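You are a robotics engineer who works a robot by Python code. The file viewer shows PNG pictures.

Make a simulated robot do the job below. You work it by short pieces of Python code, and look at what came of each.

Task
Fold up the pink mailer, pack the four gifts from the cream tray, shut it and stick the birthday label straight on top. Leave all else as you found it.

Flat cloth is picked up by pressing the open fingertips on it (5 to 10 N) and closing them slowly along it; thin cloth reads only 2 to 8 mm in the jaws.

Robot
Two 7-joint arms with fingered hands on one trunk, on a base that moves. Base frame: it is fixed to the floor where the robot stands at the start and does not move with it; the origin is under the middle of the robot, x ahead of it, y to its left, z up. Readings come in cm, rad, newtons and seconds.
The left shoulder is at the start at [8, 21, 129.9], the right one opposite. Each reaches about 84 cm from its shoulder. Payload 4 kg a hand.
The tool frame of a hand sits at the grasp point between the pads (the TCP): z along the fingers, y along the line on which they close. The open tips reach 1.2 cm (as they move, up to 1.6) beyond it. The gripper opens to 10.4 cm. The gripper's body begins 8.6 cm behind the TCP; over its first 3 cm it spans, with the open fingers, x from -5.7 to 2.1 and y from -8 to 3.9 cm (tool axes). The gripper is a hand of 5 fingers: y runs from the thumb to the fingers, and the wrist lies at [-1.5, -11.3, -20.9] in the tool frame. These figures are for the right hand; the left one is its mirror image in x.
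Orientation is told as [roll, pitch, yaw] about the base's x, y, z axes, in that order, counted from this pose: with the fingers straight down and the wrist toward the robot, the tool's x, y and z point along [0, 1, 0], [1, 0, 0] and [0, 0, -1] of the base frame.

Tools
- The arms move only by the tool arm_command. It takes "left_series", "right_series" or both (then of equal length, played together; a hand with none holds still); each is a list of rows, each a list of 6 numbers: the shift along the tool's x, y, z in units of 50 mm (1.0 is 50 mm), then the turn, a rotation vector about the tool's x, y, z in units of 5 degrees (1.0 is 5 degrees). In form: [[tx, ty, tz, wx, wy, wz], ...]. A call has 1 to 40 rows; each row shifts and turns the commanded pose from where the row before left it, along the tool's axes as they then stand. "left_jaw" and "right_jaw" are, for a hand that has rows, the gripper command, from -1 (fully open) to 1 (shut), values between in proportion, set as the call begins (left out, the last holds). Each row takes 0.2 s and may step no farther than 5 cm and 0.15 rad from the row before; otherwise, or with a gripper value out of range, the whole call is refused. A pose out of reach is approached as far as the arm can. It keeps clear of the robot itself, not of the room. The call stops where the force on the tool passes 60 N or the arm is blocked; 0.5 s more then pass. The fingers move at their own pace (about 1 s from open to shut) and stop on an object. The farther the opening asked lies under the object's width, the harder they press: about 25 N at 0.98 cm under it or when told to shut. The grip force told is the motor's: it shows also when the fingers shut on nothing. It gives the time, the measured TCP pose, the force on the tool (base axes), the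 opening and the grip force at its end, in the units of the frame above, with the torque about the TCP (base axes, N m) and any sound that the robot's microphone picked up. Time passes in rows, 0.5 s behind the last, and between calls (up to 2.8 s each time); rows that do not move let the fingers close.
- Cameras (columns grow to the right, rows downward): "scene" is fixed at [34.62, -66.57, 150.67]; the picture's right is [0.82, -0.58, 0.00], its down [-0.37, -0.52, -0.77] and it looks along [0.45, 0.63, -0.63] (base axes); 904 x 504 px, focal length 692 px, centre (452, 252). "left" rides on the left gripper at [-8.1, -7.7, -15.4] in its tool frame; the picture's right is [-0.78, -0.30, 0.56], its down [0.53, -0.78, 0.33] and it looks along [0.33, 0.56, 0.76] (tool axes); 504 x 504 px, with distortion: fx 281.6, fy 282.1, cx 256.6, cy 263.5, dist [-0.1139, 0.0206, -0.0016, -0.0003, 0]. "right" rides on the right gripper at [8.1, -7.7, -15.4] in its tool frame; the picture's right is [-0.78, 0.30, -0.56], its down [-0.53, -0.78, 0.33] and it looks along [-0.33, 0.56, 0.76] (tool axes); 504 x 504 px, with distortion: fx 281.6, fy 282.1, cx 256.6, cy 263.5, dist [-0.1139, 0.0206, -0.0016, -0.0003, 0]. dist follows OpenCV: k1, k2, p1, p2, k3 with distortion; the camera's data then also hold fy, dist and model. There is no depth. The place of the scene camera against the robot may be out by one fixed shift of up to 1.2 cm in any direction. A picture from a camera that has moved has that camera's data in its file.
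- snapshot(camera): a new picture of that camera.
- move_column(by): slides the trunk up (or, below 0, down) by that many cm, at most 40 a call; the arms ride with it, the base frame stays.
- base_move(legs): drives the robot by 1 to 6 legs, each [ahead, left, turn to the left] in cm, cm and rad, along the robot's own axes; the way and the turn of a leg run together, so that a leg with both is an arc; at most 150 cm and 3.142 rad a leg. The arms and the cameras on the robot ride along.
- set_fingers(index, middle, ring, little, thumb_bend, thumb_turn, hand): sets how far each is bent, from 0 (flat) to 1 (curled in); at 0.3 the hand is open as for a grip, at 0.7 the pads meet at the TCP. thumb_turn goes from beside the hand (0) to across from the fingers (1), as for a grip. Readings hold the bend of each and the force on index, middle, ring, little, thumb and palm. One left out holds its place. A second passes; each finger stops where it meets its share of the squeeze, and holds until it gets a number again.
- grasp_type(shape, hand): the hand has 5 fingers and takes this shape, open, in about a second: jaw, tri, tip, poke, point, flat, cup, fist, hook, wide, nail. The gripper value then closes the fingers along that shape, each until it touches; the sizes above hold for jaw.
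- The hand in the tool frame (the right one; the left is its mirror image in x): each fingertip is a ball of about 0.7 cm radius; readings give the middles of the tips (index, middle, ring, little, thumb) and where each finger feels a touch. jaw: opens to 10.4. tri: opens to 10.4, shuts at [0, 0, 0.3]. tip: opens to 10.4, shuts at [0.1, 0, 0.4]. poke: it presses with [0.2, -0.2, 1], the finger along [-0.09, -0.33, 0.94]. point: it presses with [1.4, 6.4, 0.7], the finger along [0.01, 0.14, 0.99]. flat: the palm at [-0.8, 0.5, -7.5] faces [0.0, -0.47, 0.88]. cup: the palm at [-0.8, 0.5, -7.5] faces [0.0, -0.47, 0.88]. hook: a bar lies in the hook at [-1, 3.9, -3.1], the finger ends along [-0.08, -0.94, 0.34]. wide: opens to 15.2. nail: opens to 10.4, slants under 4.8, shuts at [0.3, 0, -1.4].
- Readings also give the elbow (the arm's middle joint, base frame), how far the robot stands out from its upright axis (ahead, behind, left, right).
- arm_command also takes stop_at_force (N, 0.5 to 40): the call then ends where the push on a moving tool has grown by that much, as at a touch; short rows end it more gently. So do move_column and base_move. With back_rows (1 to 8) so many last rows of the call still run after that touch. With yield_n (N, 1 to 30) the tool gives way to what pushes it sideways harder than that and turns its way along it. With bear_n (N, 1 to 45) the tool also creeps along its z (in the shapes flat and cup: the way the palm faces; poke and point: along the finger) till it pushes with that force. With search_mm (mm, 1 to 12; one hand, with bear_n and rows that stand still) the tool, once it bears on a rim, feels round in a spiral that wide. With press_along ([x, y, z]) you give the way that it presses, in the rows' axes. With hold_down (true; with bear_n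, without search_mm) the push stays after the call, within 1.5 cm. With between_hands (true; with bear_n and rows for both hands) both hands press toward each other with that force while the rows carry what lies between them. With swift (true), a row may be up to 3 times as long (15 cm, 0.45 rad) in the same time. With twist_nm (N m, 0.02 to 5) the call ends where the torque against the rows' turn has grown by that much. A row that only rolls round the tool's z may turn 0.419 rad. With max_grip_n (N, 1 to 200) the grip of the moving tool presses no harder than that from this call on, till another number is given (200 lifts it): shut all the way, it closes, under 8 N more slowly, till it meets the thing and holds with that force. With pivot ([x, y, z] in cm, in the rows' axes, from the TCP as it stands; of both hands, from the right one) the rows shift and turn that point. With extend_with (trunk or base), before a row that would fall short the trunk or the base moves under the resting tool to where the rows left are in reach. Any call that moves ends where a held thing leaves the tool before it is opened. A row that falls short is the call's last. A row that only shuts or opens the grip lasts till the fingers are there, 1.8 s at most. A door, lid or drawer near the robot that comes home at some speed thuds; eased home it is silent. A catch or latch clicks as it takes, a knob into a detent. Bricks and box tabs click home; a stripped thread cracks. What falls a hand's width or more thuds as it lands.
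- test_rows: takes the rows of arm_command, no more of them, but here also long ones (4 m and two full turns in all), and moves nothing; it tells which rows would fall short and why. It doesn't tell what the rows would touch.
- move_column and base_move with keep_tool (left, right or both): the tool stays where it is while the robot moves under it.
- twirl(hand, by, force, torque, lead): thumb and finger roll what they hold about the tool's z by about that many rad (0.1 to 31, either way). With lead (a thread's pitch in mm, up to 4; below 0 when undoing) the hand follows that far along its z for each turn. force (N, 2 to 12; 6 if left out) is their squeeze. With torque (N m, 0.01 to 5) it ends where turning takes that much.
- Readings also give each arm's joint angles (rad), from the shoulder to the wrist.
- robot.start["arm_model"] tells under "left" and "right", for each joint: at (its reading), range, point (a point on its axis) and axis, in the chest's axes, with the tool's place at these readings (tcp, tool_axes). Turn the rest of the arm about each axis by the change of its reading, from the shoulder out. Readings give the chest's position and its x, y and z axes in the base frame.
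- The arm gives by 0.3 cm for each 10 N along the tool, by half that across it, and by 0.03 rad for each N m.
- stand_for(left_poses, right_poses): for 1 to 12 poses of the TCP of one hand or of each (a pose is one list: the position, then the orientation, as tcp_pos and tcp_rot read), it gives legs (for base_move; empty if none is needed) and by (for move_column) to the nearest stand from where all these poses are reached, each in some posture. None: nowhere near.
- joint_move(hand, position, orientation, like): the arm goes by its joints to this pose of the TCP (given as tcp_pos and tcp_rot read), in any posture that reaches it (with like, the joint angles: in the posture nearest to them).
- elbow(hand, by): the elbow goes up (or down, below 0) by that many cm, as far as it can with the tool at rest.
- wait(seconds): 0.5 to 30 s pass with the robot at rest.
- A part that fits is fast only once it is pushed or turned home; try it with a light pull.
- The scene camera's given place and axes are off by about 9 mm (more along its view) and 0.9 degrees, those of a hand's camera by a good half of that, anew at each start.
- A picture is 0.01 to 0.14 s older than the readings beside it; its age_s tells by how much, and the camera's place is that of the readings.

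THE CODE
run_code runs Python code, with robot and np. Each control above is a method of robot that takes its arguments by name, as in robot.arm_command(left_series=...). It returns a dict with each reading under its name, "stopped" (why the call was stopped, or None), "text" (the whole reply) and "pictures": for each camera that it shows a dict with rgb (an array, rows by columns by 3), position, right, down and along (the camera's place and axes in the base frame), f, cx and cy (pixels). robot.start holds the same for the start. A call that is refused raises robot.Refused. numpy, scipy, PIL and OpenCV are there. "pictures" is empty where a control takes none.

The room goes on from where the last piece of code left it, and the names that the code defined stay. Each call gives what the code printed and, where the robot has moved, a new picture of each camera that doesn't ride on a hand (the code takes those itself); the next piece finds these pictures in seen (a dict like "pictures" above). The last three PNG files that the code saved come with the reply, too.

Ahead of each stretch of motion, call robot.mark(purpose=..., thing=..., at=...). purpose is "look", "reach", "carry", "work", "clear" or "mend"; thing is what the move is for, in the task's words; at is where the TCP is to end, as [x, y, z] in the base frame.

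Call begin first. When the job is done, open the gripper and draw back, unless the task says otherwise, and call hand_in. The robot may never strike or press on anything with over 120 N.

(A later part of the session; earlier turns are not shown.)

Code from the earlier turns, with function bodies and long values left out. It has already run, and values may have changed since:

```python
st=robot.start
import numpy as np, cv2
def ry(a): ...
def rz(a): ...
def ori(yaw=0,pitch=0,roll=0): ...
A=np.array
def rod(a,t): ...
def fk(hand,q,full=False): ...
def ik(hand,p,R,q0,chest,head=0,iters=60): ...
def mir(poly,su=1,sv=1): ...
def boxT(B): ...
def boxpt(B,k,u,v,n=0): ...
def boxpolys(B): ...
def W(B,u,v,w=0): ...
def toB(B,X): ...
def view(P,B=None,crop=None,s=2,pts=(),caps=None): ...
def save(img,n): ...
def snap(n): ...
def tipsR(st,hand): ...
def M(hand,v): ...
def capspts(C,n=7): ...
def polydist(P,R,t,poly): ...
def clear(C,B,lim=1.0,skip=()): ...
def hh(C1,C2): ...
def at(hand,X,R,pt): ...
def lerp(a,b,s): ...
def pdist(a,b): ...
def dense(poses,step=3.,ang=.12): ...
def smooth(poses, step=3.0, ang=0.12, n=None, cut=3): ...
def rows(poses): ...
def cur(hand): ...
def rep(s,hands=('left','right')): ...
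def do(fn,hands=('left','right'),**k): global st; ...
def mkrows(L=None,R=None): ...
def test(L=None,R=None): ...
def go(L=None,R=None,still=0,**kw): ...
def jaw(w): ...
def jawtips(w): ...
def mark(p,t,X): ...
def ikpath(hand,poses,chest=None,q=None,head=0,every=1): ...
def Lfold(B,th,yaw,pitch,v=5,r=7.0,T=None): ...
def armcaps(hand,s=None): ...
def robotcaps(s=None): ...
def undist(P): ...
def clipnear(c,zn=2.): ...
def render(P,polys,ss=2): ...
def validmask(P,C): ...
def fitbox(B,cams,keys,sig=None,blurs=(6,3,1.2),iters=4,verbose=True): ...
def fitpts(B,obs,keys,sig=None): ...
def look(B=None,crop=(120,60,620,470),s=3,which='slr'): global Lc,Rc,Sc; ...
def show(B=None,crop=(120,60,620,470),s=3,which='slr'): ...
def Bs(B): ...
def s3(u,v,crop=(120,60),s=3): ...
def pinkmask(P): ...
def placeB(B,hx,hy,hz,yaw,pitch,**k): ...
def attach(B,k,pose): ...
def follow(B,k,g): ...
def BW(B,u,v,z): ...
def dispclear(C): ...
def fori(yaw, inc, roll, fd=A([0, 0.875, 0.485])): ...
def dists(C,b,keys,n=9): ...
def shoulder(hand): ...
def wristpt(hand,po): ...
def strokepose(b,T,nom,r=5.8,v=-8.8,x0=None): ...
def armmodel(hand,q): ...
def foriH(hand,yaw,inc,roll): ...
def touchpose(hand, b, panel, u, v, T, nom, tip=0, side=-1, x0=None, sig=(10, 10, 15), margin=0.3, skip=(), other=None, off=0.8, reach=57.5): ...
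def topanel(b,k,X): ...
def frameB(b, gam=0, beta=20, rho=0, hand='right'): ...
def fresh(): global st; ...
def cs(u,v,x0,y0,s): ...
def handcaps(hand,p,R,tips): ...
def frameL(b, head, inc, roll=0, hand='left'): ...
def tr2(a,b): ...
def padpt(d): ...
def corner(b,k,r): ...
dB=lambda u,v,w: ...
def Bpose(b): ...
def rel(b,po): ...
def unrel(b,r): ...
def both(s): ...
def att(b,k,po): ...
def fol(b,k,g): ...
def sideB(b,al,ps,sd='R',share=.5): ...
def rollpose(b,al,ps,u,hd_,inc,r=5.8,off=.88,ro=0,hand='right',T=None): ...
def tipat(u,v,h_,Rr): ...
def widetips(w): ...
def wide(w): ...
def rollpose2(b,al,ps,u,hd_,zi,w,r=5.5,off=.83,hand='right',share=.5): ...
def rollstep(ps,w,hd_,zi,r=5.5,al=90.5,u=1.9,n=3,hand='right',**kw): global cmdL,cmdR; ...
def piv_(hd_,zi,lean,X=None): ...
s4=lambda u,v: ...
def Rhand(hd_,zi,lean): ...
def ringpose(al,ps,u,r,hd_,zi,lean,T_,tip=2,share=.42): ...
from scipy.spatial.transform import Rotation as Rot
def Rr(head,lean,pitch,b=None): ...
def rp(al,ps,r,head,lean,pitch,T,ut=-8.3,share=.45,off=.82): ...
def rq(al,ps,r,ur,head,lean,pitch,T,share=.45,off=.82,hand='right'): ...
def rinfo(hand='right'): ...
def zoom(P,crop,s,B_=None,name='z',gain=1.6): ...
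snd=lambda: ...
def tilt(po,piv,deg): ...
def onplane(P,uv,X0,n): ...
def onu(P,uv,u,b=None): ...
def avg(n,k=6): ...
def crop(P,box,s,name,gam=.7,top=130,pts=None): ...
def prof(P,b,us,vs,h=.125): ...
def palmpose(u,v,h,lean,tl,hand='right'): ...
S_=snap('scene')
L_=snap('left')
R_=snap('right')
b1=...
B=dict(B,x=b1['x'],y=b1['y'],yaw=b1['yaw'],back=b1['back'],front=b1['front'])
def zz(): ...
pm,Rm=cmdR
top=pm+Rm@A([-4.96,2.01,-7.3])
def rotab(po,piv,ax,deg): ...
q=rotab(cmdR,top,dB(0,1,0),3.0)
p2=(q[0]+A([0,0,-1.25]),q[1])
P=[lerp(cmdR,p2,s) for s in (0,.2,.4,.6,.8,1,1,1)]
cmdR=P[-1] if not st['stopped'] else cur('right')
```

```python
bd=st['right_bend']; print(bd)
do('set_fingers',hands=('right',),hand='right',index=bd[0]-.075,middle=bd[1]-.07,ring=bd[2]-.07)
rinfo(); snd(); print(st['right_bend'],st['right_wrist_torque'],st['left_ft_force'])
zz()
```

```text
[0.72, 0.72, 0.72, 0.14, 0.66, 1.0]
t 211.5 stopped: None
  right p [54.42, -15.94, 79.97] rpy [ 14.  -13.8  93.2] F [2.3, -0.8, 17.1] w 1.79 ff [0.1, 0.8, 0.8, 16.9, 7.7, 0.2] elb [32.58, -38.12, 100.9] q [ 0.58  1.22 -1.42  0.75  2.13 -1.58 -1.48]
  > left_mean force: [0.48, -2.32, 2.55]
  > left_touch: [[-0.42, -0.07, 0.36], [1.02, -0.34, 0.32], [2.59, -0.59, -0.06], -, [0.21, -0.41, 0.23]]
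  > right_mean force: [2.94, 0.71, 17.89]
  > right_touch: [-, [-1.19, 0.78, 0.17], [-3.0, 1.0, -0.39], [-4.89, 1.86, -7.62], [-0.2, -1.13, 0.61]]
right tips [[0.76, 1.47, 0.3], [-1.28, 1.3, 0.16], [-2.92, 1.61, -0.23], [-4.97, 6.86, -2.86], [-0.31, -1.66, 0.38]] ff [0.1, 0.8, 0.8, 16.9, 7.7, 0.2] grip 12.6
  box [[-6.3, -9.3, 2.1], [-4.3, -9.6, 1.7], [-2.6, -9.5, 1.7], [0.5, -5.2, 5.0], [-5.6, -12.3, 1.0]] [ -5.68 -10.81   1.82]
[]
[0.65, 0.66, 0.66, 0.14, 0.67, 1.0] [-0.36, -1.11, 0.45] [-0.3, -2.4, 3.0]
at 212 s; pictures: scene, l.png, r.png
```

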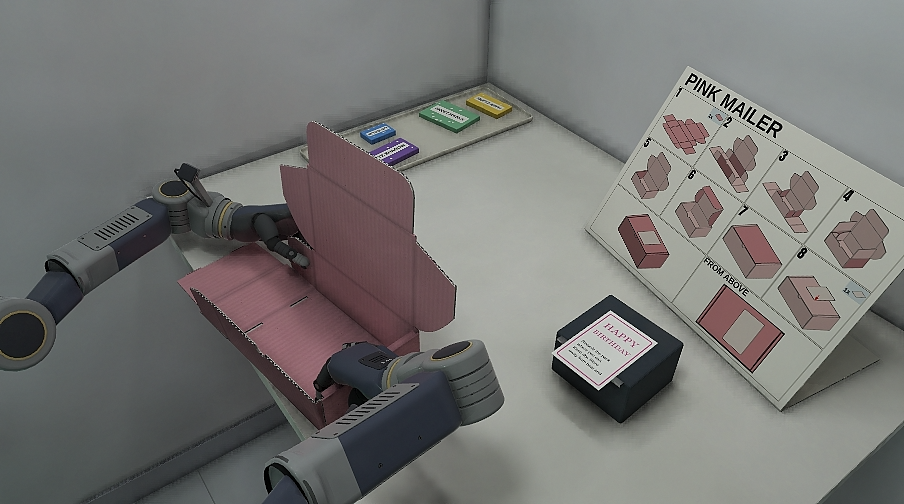

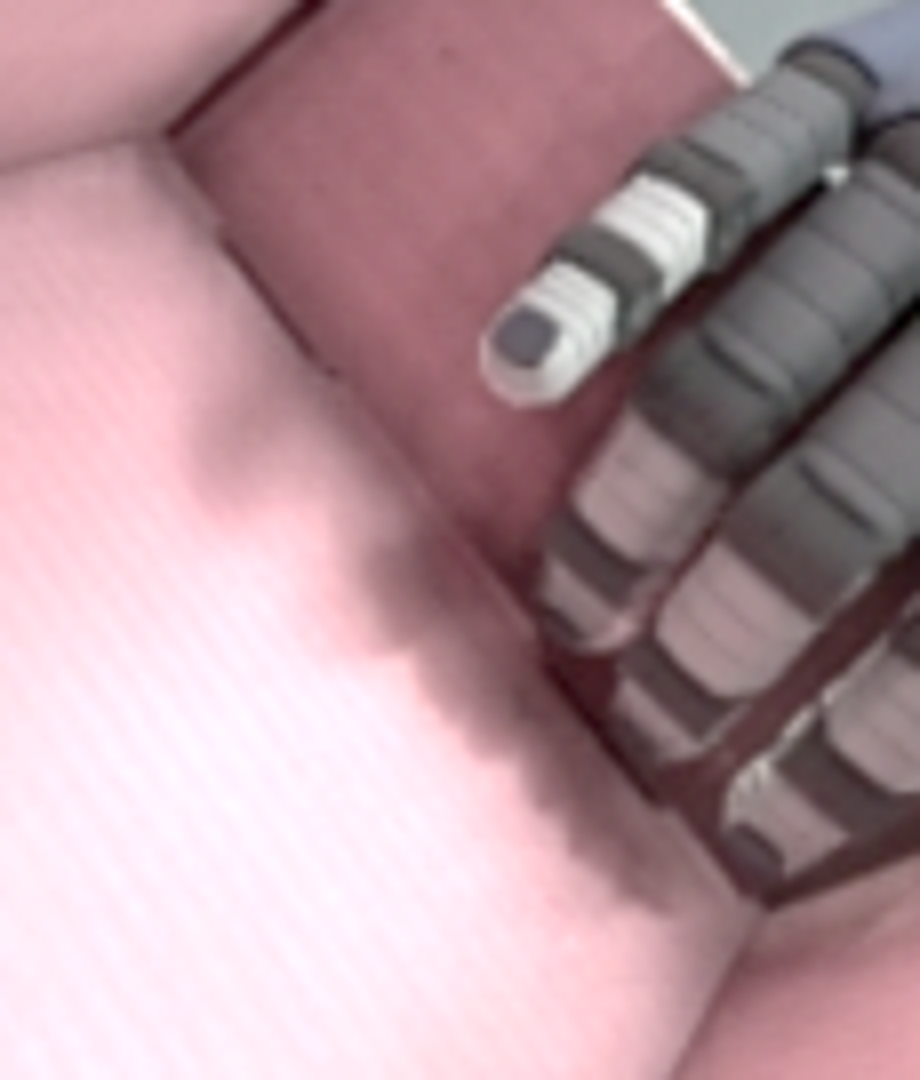

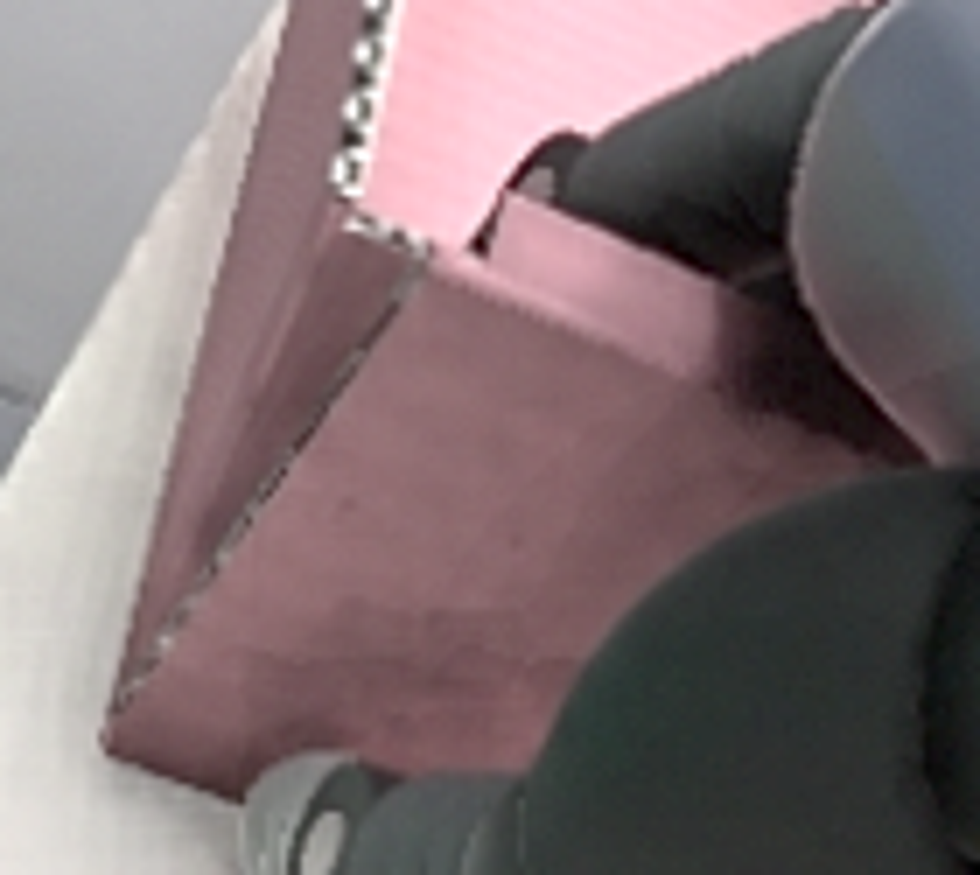

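```python
R_=avg('right',8); L_=avg('left',4); S_=avg('scene',4)
b1=fitbox(sideB(B,90,174),[S_,L_,R_],['x','y','yaw','back','front'],blurs=(2,1.2))
B=dict(B,x=b1['x'],y=b1['y'],yaw=b1['yaw'],back=b1['back'],front=b1['front'])
print('cam',np.round(toB(B,A(R_['position'])),1))
crop(R_,(248,238,298,273),26,'r.png')
pm,Rm=cur('right'); print([np.round(toB(B,pm+Rm@A(t)),2) for t in st['right_touch'] if t])
crop(S_,(385,310,435,360),22,'s.png',top=170)
crop(L_,(365,280,465,350),13,'l.png',top=150)
```

```text
fit {'x': (58.12, 0.03), 'y': (-4.25, 0.03), 'yaw': (9.15, 0.09), 'back': (88.4, 0.1), 'front': (85.64, 0.37)} res 808.3
cam [-11.  -22.3  17. ]
[array([ -4.31, -10.21,   1.57]), array([ -2.41, -10.22,   1.72]), array([  1.08, -11.31,   8.3 ]), array([ -5.56, -11.89,   0.93])]
at 212 s; pictures: r.png, s.png, l.png
```

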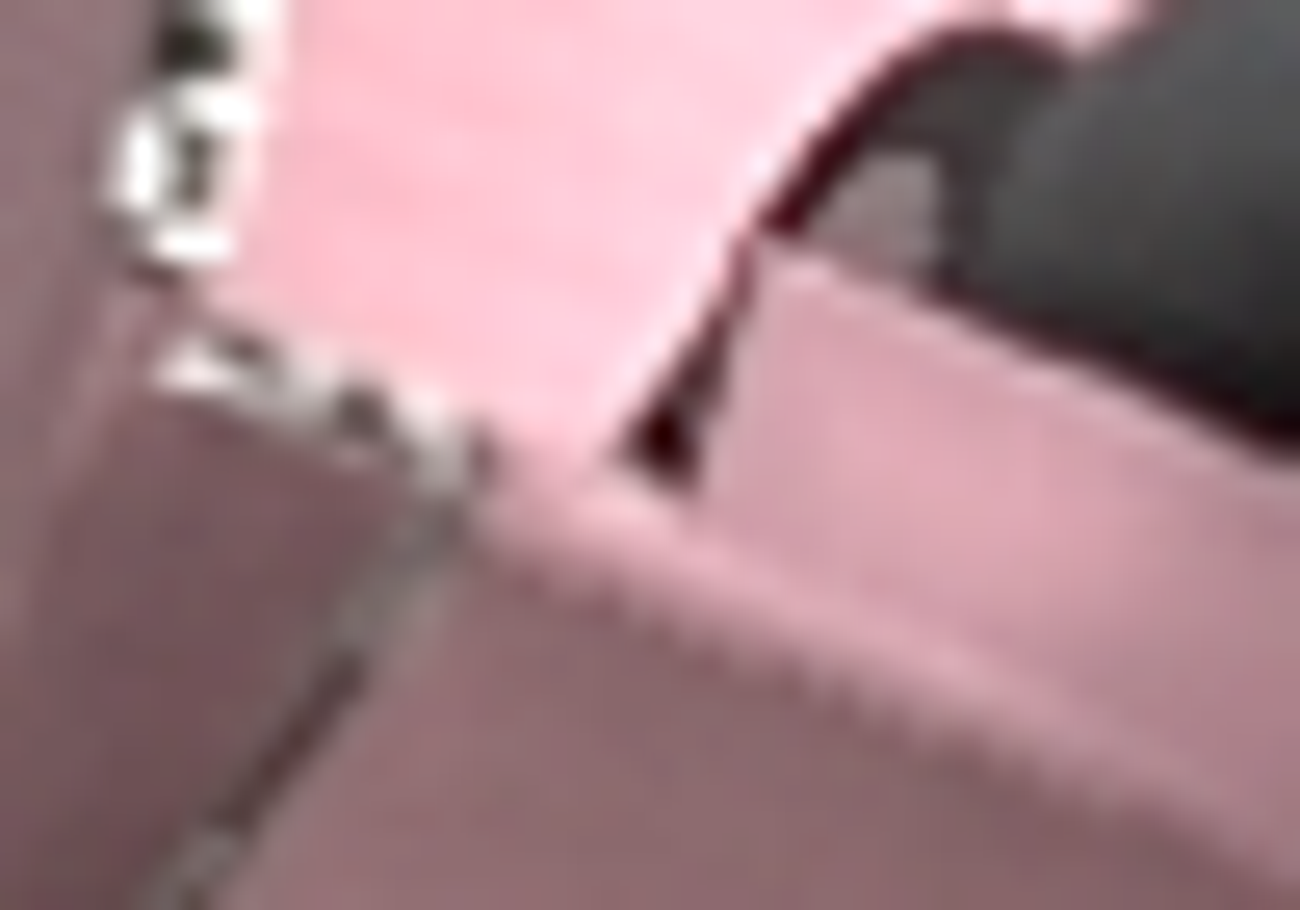

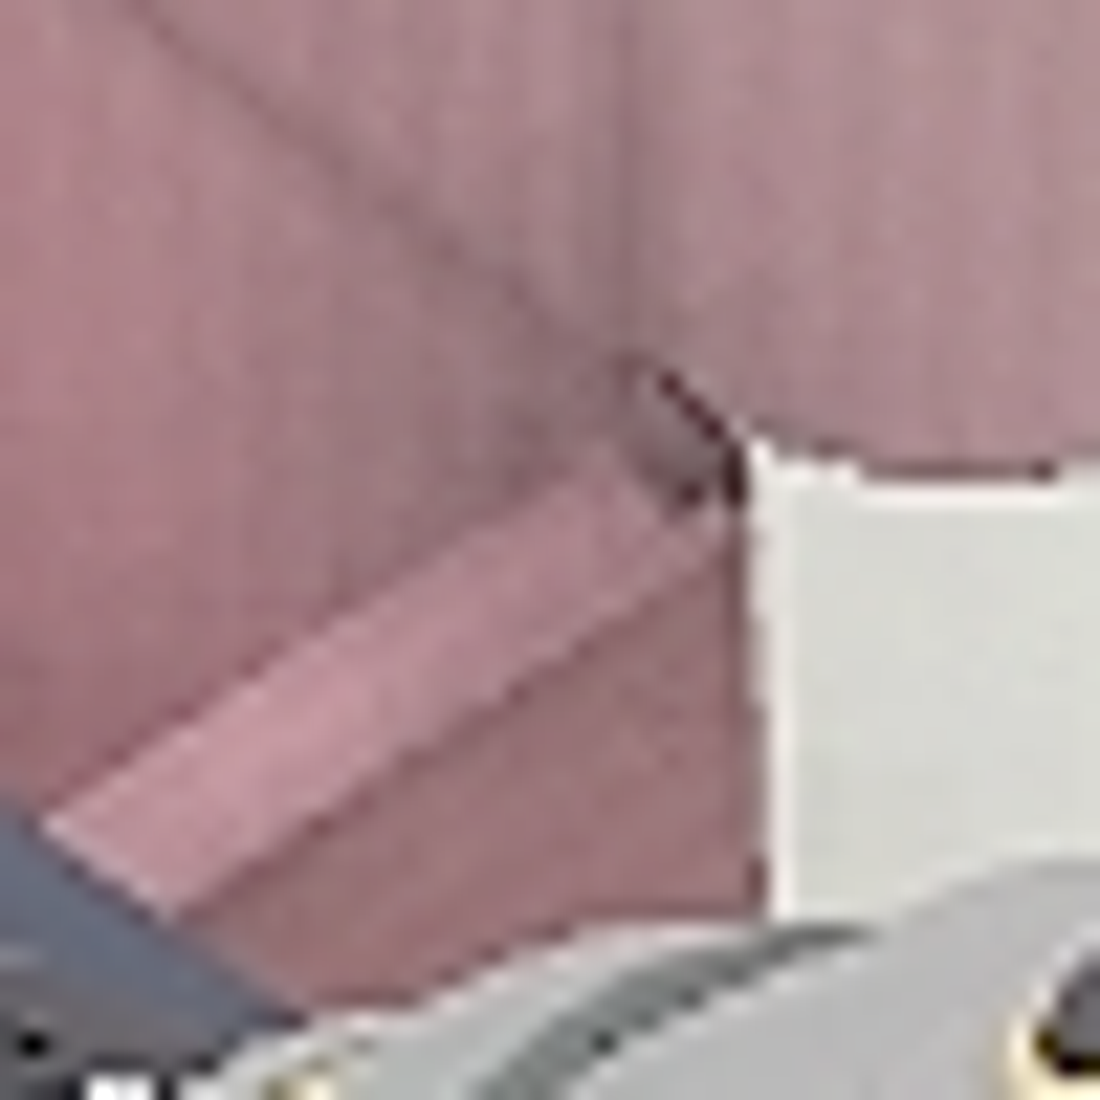

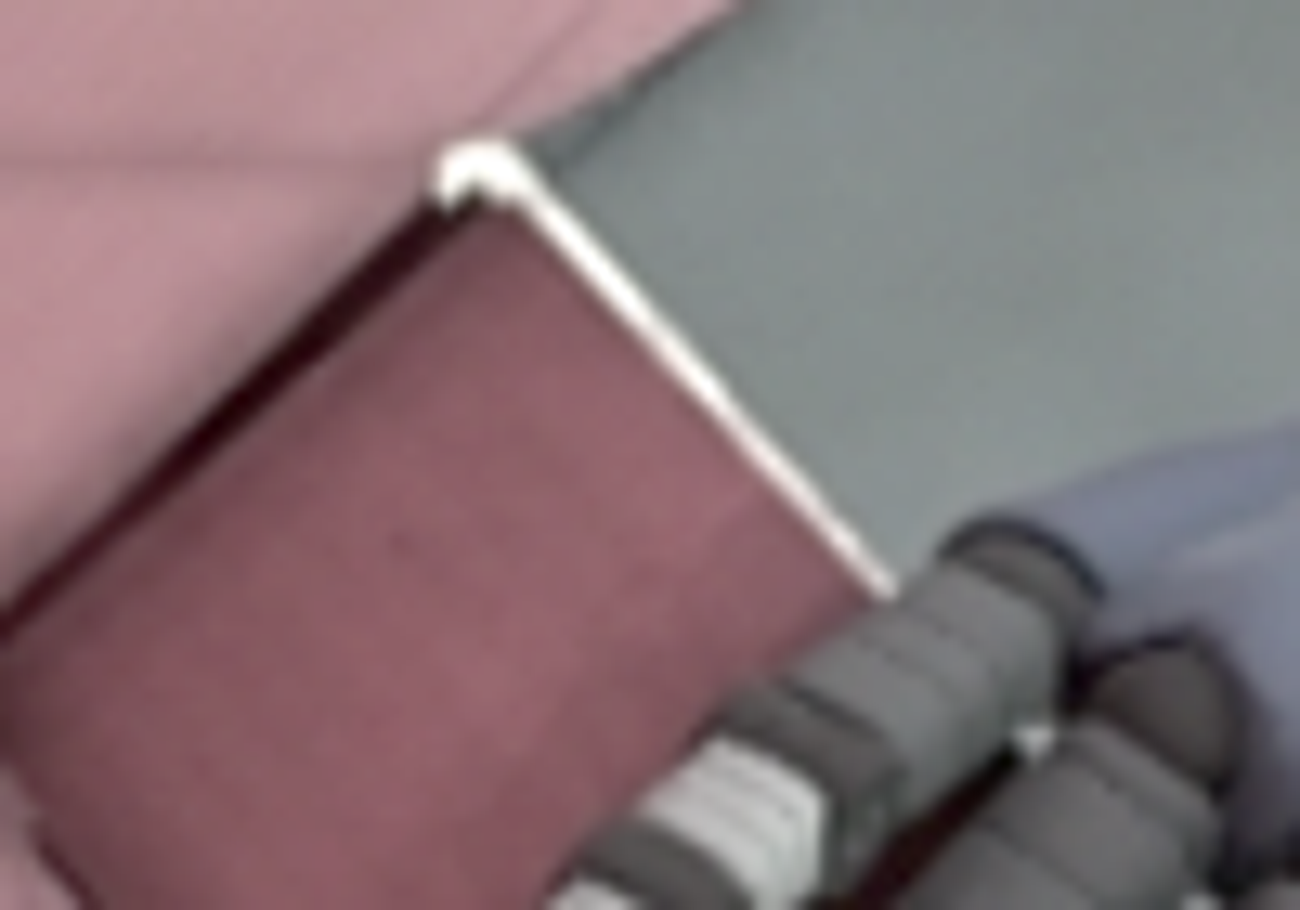

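```python
c=lambda u,v:(248+u/26-.5,238+v/26-.5)
for nm,uv,u in [('spacer a',(705,500),-7.1),('spacer b',(755,232),-7.1),('outer top o',(475,530),-7.5),('outer top i',(490,450),-7.5),('dark tip',(620,455),-7.1),('ear top',(165,375),-7.75),('front top corner',(150,265),-8.0)]:
    print(nm,np.round(onu(R_,c(*uv),u),2),np.round(onu(R_,c(*uv),u+.2),2))
# lower edge in the left camera
crop(L_,(345,320,435,440),11,'l.png',top=130)
crop(R_,(205,235,325,345),9,'r.png',top=130)
```

```text
spacer a [ -7.1  -10.84   7.5 ] [ -6.9  -10.25   7.01]
spacer b [ -7.1  -10.07   7.61] [-6.9  -9.45  7.12]
outer top o [ -7.5  -10.9    7.23] [ -7.3  -10.25   6.66]
outer top i [ -7.5  -10.66   7.25] [ -7.3  -10.     6.69]
dark tip [ -7.1  -10.18   6.97] [-6.9  -9.56  6.46]
ear top [-7.75 -8.85  5.52] [-7.55 -8.02  4.81]
front top corner [-8.   -9.17  6.1 ] [-7.8  -8.3   5.37]
at 212 s; pictures: l.png, r.png
```

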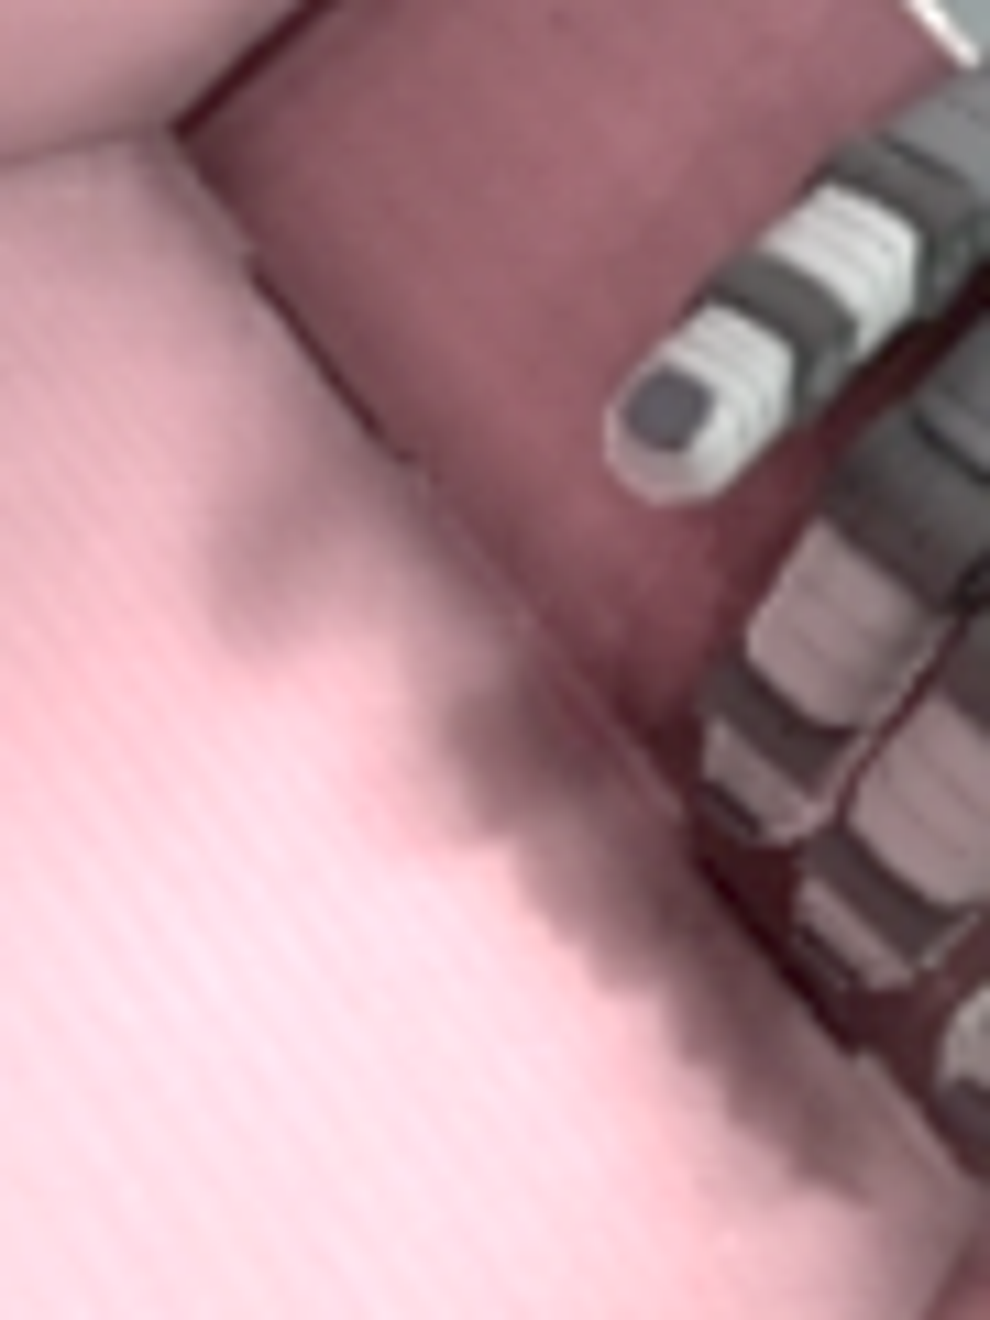

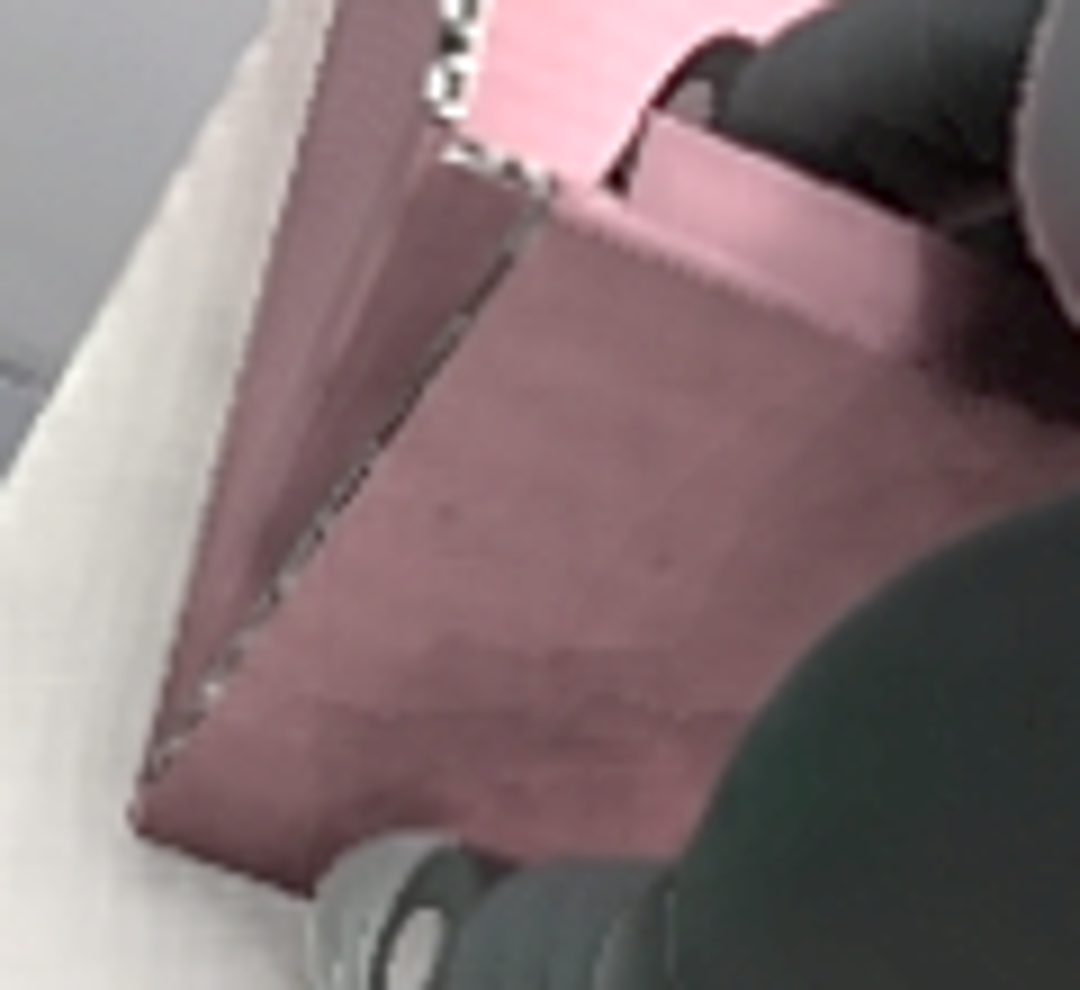

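```python
pm,Rm=cur('right'); top=cmdR[0]+cmdR[1]@A([-4.9,1.86,-7.6])
q=rotab(cmdR,top,dB(0,1,0),1.5); p2=(q[0]+A([0,0,-.65]),q[1])
P=[lerp(cmdR,p2,s) for s in (0,.35,.7,1,1)]
go(R=P); cmdR=P[-1] if not st['stopped'] else cur('right'); rinfo(); snd(); print(st['right_wrist_torque'])
def thick():
    T=st['right_touch']; pm,Rm=cur('right')
    return [None if t is None else round(float(toB(B,pm+Rm@A(t))[1]),2) for t in T]
print(thick())
if not st['stopped']:
    for bnd in (.685,.705):
        do('set_fingers',hands=('right',),hand='right',index=bnd,middle=bnd,ring=bnd); rinfo(); print(thick(),st['right_bend']); snd()
        if 'click' in st['text'].lower(): break
zz()
```

```text
t 213.1 stopped: None
  right p [54.23, -15.86, 79.89] rpy [ 14.5 -13.7  93.3] F [3.0, 0.1, 26.5] w 1.79 ff [0.0, 0.0, 2.3, 23.4, 9.8, 1.3] elb [32.53, -37.86, 100.63] q [ 0.56  1.22 -1.42  0.73  2.13 -1.59 -1.48]
  > left_touch: [[-0.37, 0.09, 0.27], [0.95, -0.2, 0.3], [2.65, -0.55, 0.07], -, [0.21, -0.45, 0.26]]
  > right_touch: [-, -, [-2.72, 0.73, -0.48], [-4.86, 1.86, -7.55], [-0.18, -1.27, 0.65]]
  > right joints allow a turn about the tool's z of: [3.84, -0.349]
  err right [0.3  0.15 1.18] 2.7
right tips [[0.76, 1.47, 0.3], [-1.15, 1.58, 0.35], [-2.72, 1.19, -0.41], [-4.97, 6.86, -2.86], [-0.31, -1.66, 0.38]] ff [0.0, 0.0, 2.3, 23.4, 9.8, 1.3] grip 18.7
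  box [[-6.3, -9.3, 2.0], [-4.5, -9.3, 1.5], [-2.8, -9.9, 1.7], [0.5, -5.1, 4.8], [-5.6, -12.4, 0.9]] [ -5.68 -10.84   1.74]
[]
[-0.44, -1.68, 0.62]
[None, None, -10.37, -11.15, -11.91]
t 214.4 stopped: None
  right p [54.22, -15.86, 79.89] rpy [ 14.6 -13.8  93.1] F [0.9, 1.1, 26.0] w 1.39 ff [0.1, 0.3, 0.5, 23.2, 8.7, 1.2] elb [32.91, -37.77, 100.68] q [ 0.57  1.22 -1.42  0.73  2.13 -1.59 -1.48]
  > left_mean force: [1.7, -2.54, 1.2]
  > left_touch: [[-0.87, 0.15, 0.45], [1.01, -0.24, 0.35], [2.67, -0.54, 0.02], -, [0.08, -0.41, 0.22]]
  > right_mean force: [0.98, 0.83, 26.0]
  > right_touch: [-, [-1.12, 0.51, 0.31], [-2.79, 0.84, -0.55], [-4.93, 1.89, -7.66], [-0.25, -1.1, 0.59]]
right tips [[0.61, 1.06, 0.45], [-1.03, 1.18, 0.37], [-2.68, 1.41, -0.35], [-4.97, 6.86, -2.86], [-0.31, -1.66, 0.38]] ff [0.1, 0.3, 0.5, 23.2, 8.7, 1.2] grip 17.3
  box [[-6.3, -9.7, 1.7], [-4.7, -9.6, 1.4], [-2.9, -9.7, 1.8], [0.5, -5.2, 4.9], [-5.6, -12.4, 0.9]] [ -5.69 -10.84   1.74]
[None, -10.31, -10.29, -11.18, -11.76] [0.67, 0.66, 0.68, 0.14, 0.67, 1.0]
[]
t 215.4 stopped: None
  right p [54.33, -15.68, 79.88] rpy [ 14.8 -14.   92.9] F [1.9, 3.0, 24.0] w 1.09 ff [3.3, 3.6, 2.1, 18.8, 11.3, 1.4] elb [32.91, -37.77, 100.68] q [ 0.57  1.22 -1.42  0.73  2.13 -1.59 -1.48]
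  > left_mean force: [1.55, -2.52, 0.51]
  > left_touch: [[-0.95, 0.11, 0.44], [0.99, -0.32, 0.32], [2.64, -0.53, 0.02], -, [0.14, -0.37, 0.32]]
  > right_mean force: [1.18, 1.81, 25.54]
  > right_touch: [[0.74, 0.07, 0.29], [-1.32, 0.19, 0.51], [-3.01, 0.4, -0.16], [-4.87, 1.77, -7.59], [-0.26, -1.33, 0.55]]
right tips [[0.63, 0.6, 0.36], [-1.16, 0.75, 0.59], [-2.88, 0.93, -0.13], [-4.97, 6.86, -2.86], [-0.34, -1.8, 0.38]] ff [3.3, 3.6, 2.1, 18.8, 11.3, 1.4] grip 20.1
  box [[-6.2, -10.0, 1.7], [-4.5, -9.9, 1.1], [-2.6, -9.9, 1.4], [0.6, -5.0, 4.8], [-5.5, -12.3, 0.9]] [ -5.56 -10.68   1.73]
[-10.5, -10.42, -10.47, -11.16, -11.83] [0.7, 0.68, 0.69, 0.14, 0.66, 1.0]
[]
at 215 s; pictures: scene, l.png, r.png
```

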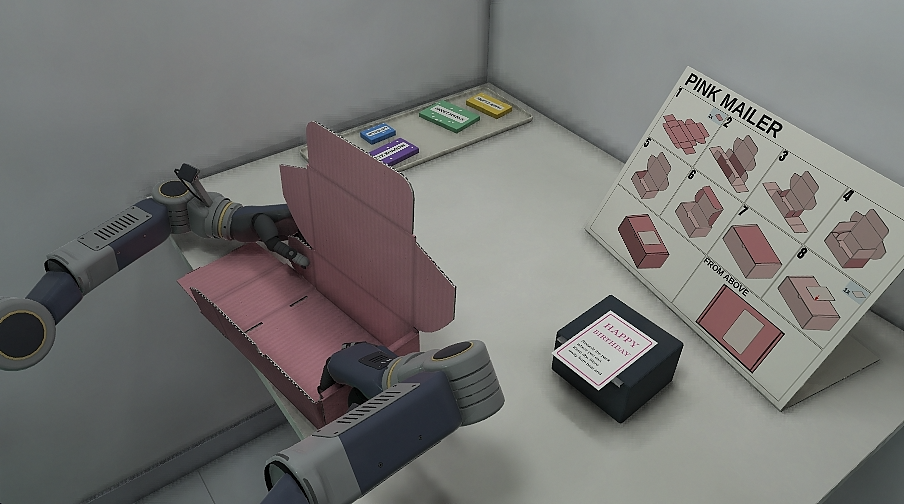

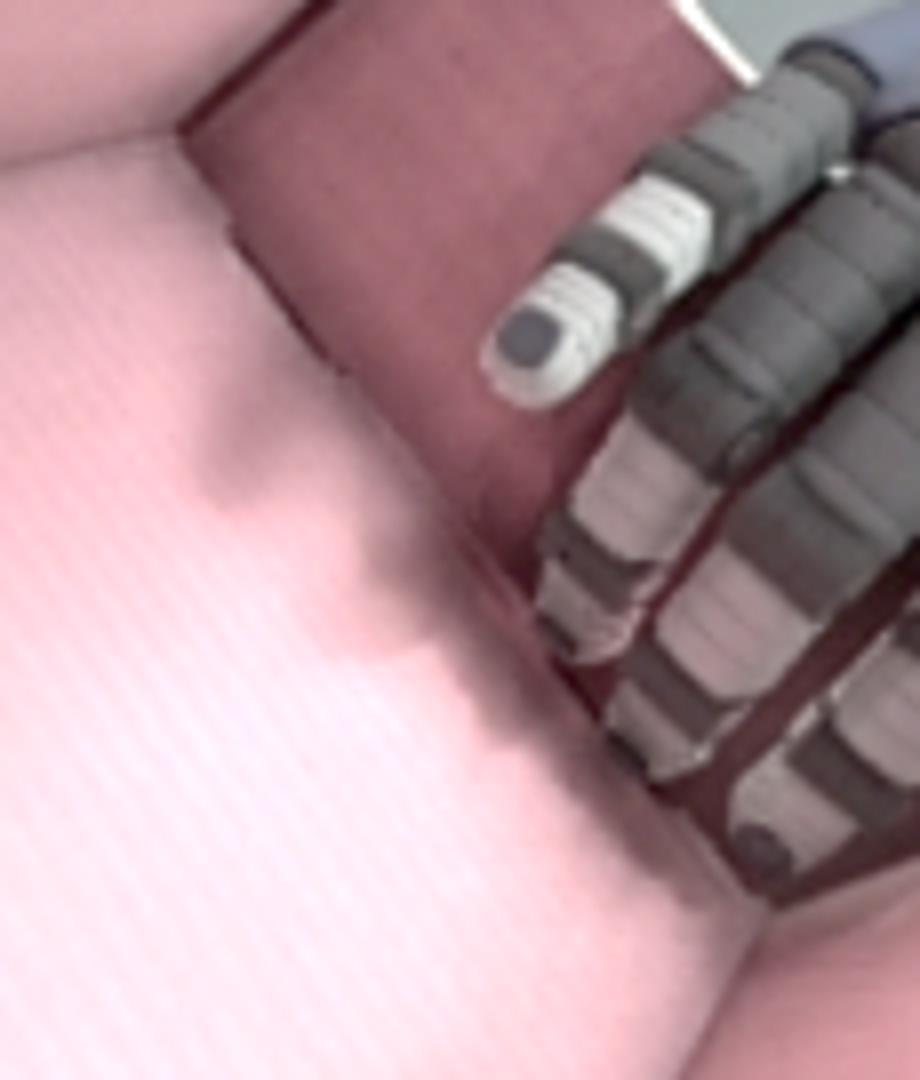

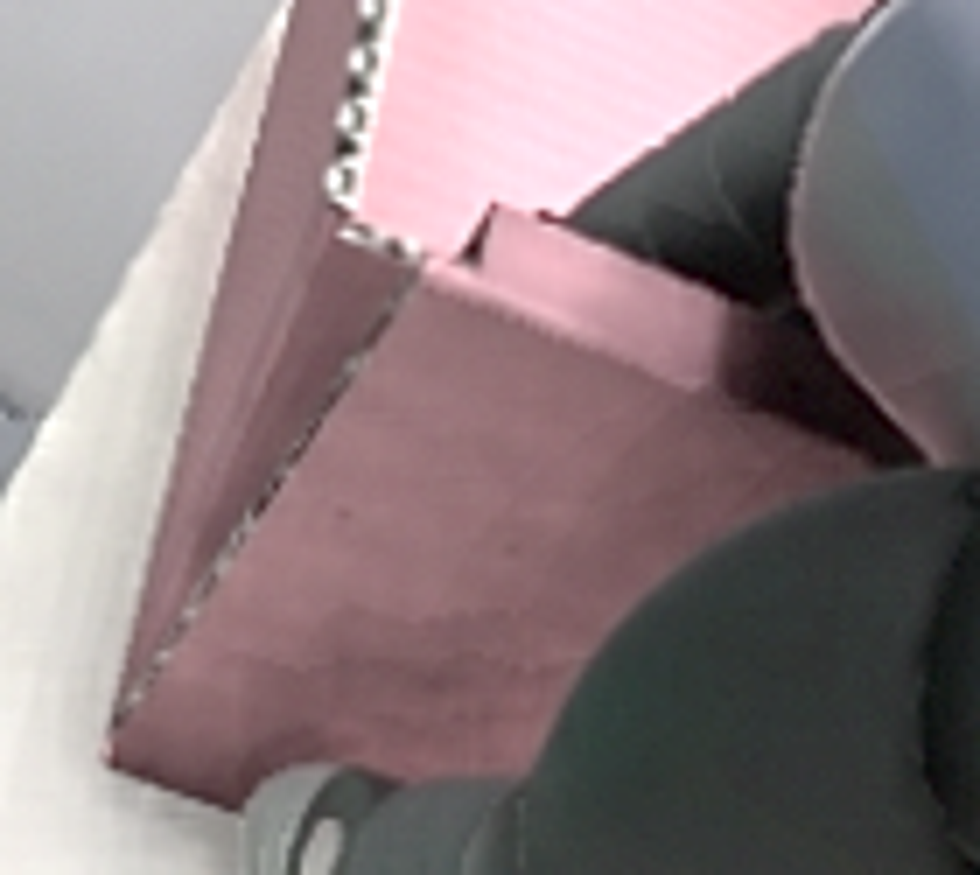

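```python
bnd=.73
do('set_fingers',hands=('right',),hand='right',index=bnd,middle=bnd,ring=bnd); rinfo(); print(thick(),st['right_bend']); snd()
zz()
```

```text
t 216.7 stopped: None
  right p [54.3, -15.67, 79.85] rpy [ 14.7 -14.1  93.2] F [2.5, 3.2, 23.8] w 0.9 ff [3.9, 0.3, 5.8, 20.0, 11.2, 2.0] elb [32.95, -37.75, 100.54] q [ 0.57  1.22 -1.42  0.73  2.13 -1.59 -1.48]
  > left_mean force: [1.14, -2.68, 0.94]
  > left_touch: [[-0.84, 0.06, 0.44], [1.03, -0.35, 0.34], [2.66, -0.55, 0.06], -, [0.14, -0.36, 0.33]]
  > right_mean force: [1.75, 3.22, 24.13]
  > right_touch: [[0.67, -0.16, -0.03], -, [-2.77, 0.06, -0.34], [-4.88, 1.8, -7.59], [-0.21, -1.32, 0.58]]
right tips [[0.63, 0.45, 0.24], [-1.03, 0.64, 0.39], [-2.8, 0.6, -0.28], [-4.97, 6.86, -2.86], [-0.28, -1.82, 0.49]] ff [3.9, 0.3, 5.8, 20.0, 11.2, 2.0] grip 21.9
  box [[-6.2, -10.1, 1.7], [-4.6, -10.0, 1.2], [-2.7, -10.3, 1.4], [0.6, -5.0, 4.8], [-5.6, -12.3, 0.7]] [ -5.58 -10.66   1.7 ]
[-10.8, None, -10.8, -11.1, -11.79] [0.72, 0.7, 0.71, 0.14, 0.66, 1.0]
[]
at 217 s; pictures: scene, l.png, r.png
```

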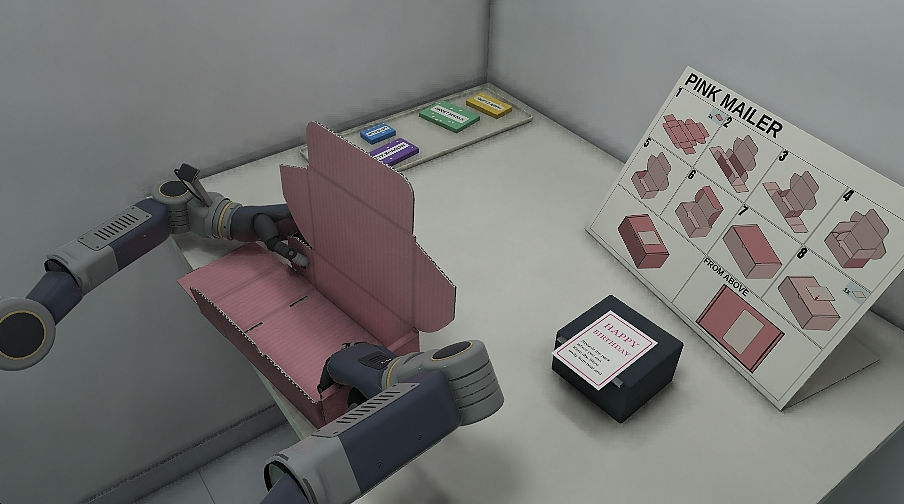

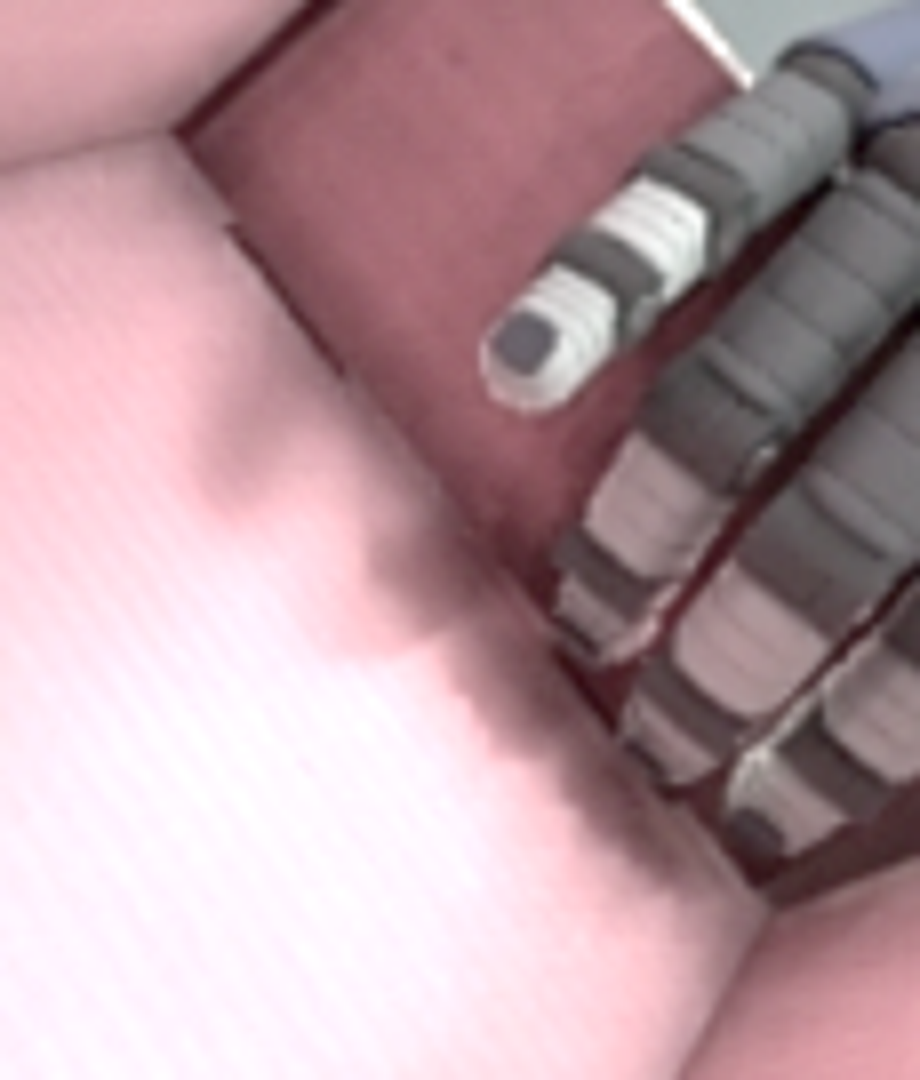

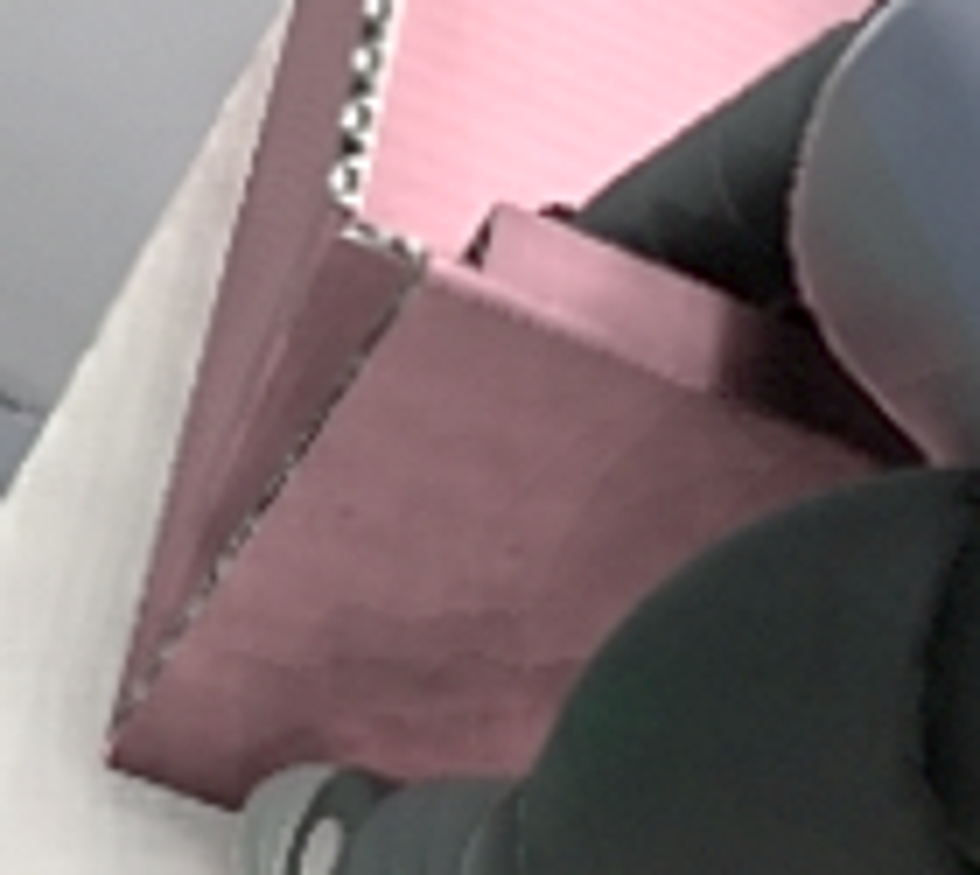

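```python
top=cmdR[0]+cmdR[1]@A([-4.9,1.86,-7.6])
q=rotab(cmdR,top,dB(0,1,0),2.8); p2=(q[0]+A([0,0,-.9]),q[1])
P=[lerp(cmdR,p2,s) for s in (0,.2,.4,.6,.8,1,1,1)]
go(R=P); cmdR=P[-1] if not st['stopped'] else cur('right'); rinfo(); snd(); print(st['right_wrist_torque'],thick())
zz()
```

```text
t 218.2 stopped: None
  right p [54.14, -15.54, 79.99] rpy [ 15.6 -14.   92.9] F [1.1, 2.5, 36.5] w 0.73 ff [5.9, 0.0, 5.5, 23.7, 14.7, 7.8] elb [33.23, -37.35, 100.66] q [ 0.55  1.22 -1.42  0.7   2.13 -1.6  -1.48]
  > left_mean force: [-0.5, -3.02, -0.01]
  > left_touch: [[-0.85, 0.05, 0.47], [0.92, -0.3, 0.28], [2.58, -0.54, -0.04], -, [0.19, -0.41, 0.3]]
  > right_mean force: [0.58, 1.74, 35.7]
  > right_touch: [[0.39, -0.21, -0.05], -, [-2.83, -0.09, -0.38], [-4.88, 1.69, -7.74], [-0.42, -1.49, 0.68]]
  > right joints allow a turn about the tool's z of: [3.665, -0.349]
  err right [0.49 0.52 1.84] 4.4
right tips [[0.4, 0.21, 0.16], [-1.02, 0.47, 0.38], [-2.8, 0.38, -0.32], [-4.97, 6.86, -2.86], [-0.3, -1.85, 0.61]] ff [5.9, 0.0, 5.5, 23.7, 14.7, 7.8] grip 29.0
  box [[-6.1, -10.2, 1.8], [-4.8, -10.0, 1.3], [-2.9, -10.3, 1.5], [0.5, -4.8, 4.9], [-5.8, -12.1, 0.7]] [ -5.72 -10.51   1.84]
[]
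[-0.25, -2.33, 0.37] [-10.71, None, -10.81, -11.09, -11.79]
at 218 s; pictures: scene, l.png, r.png
```

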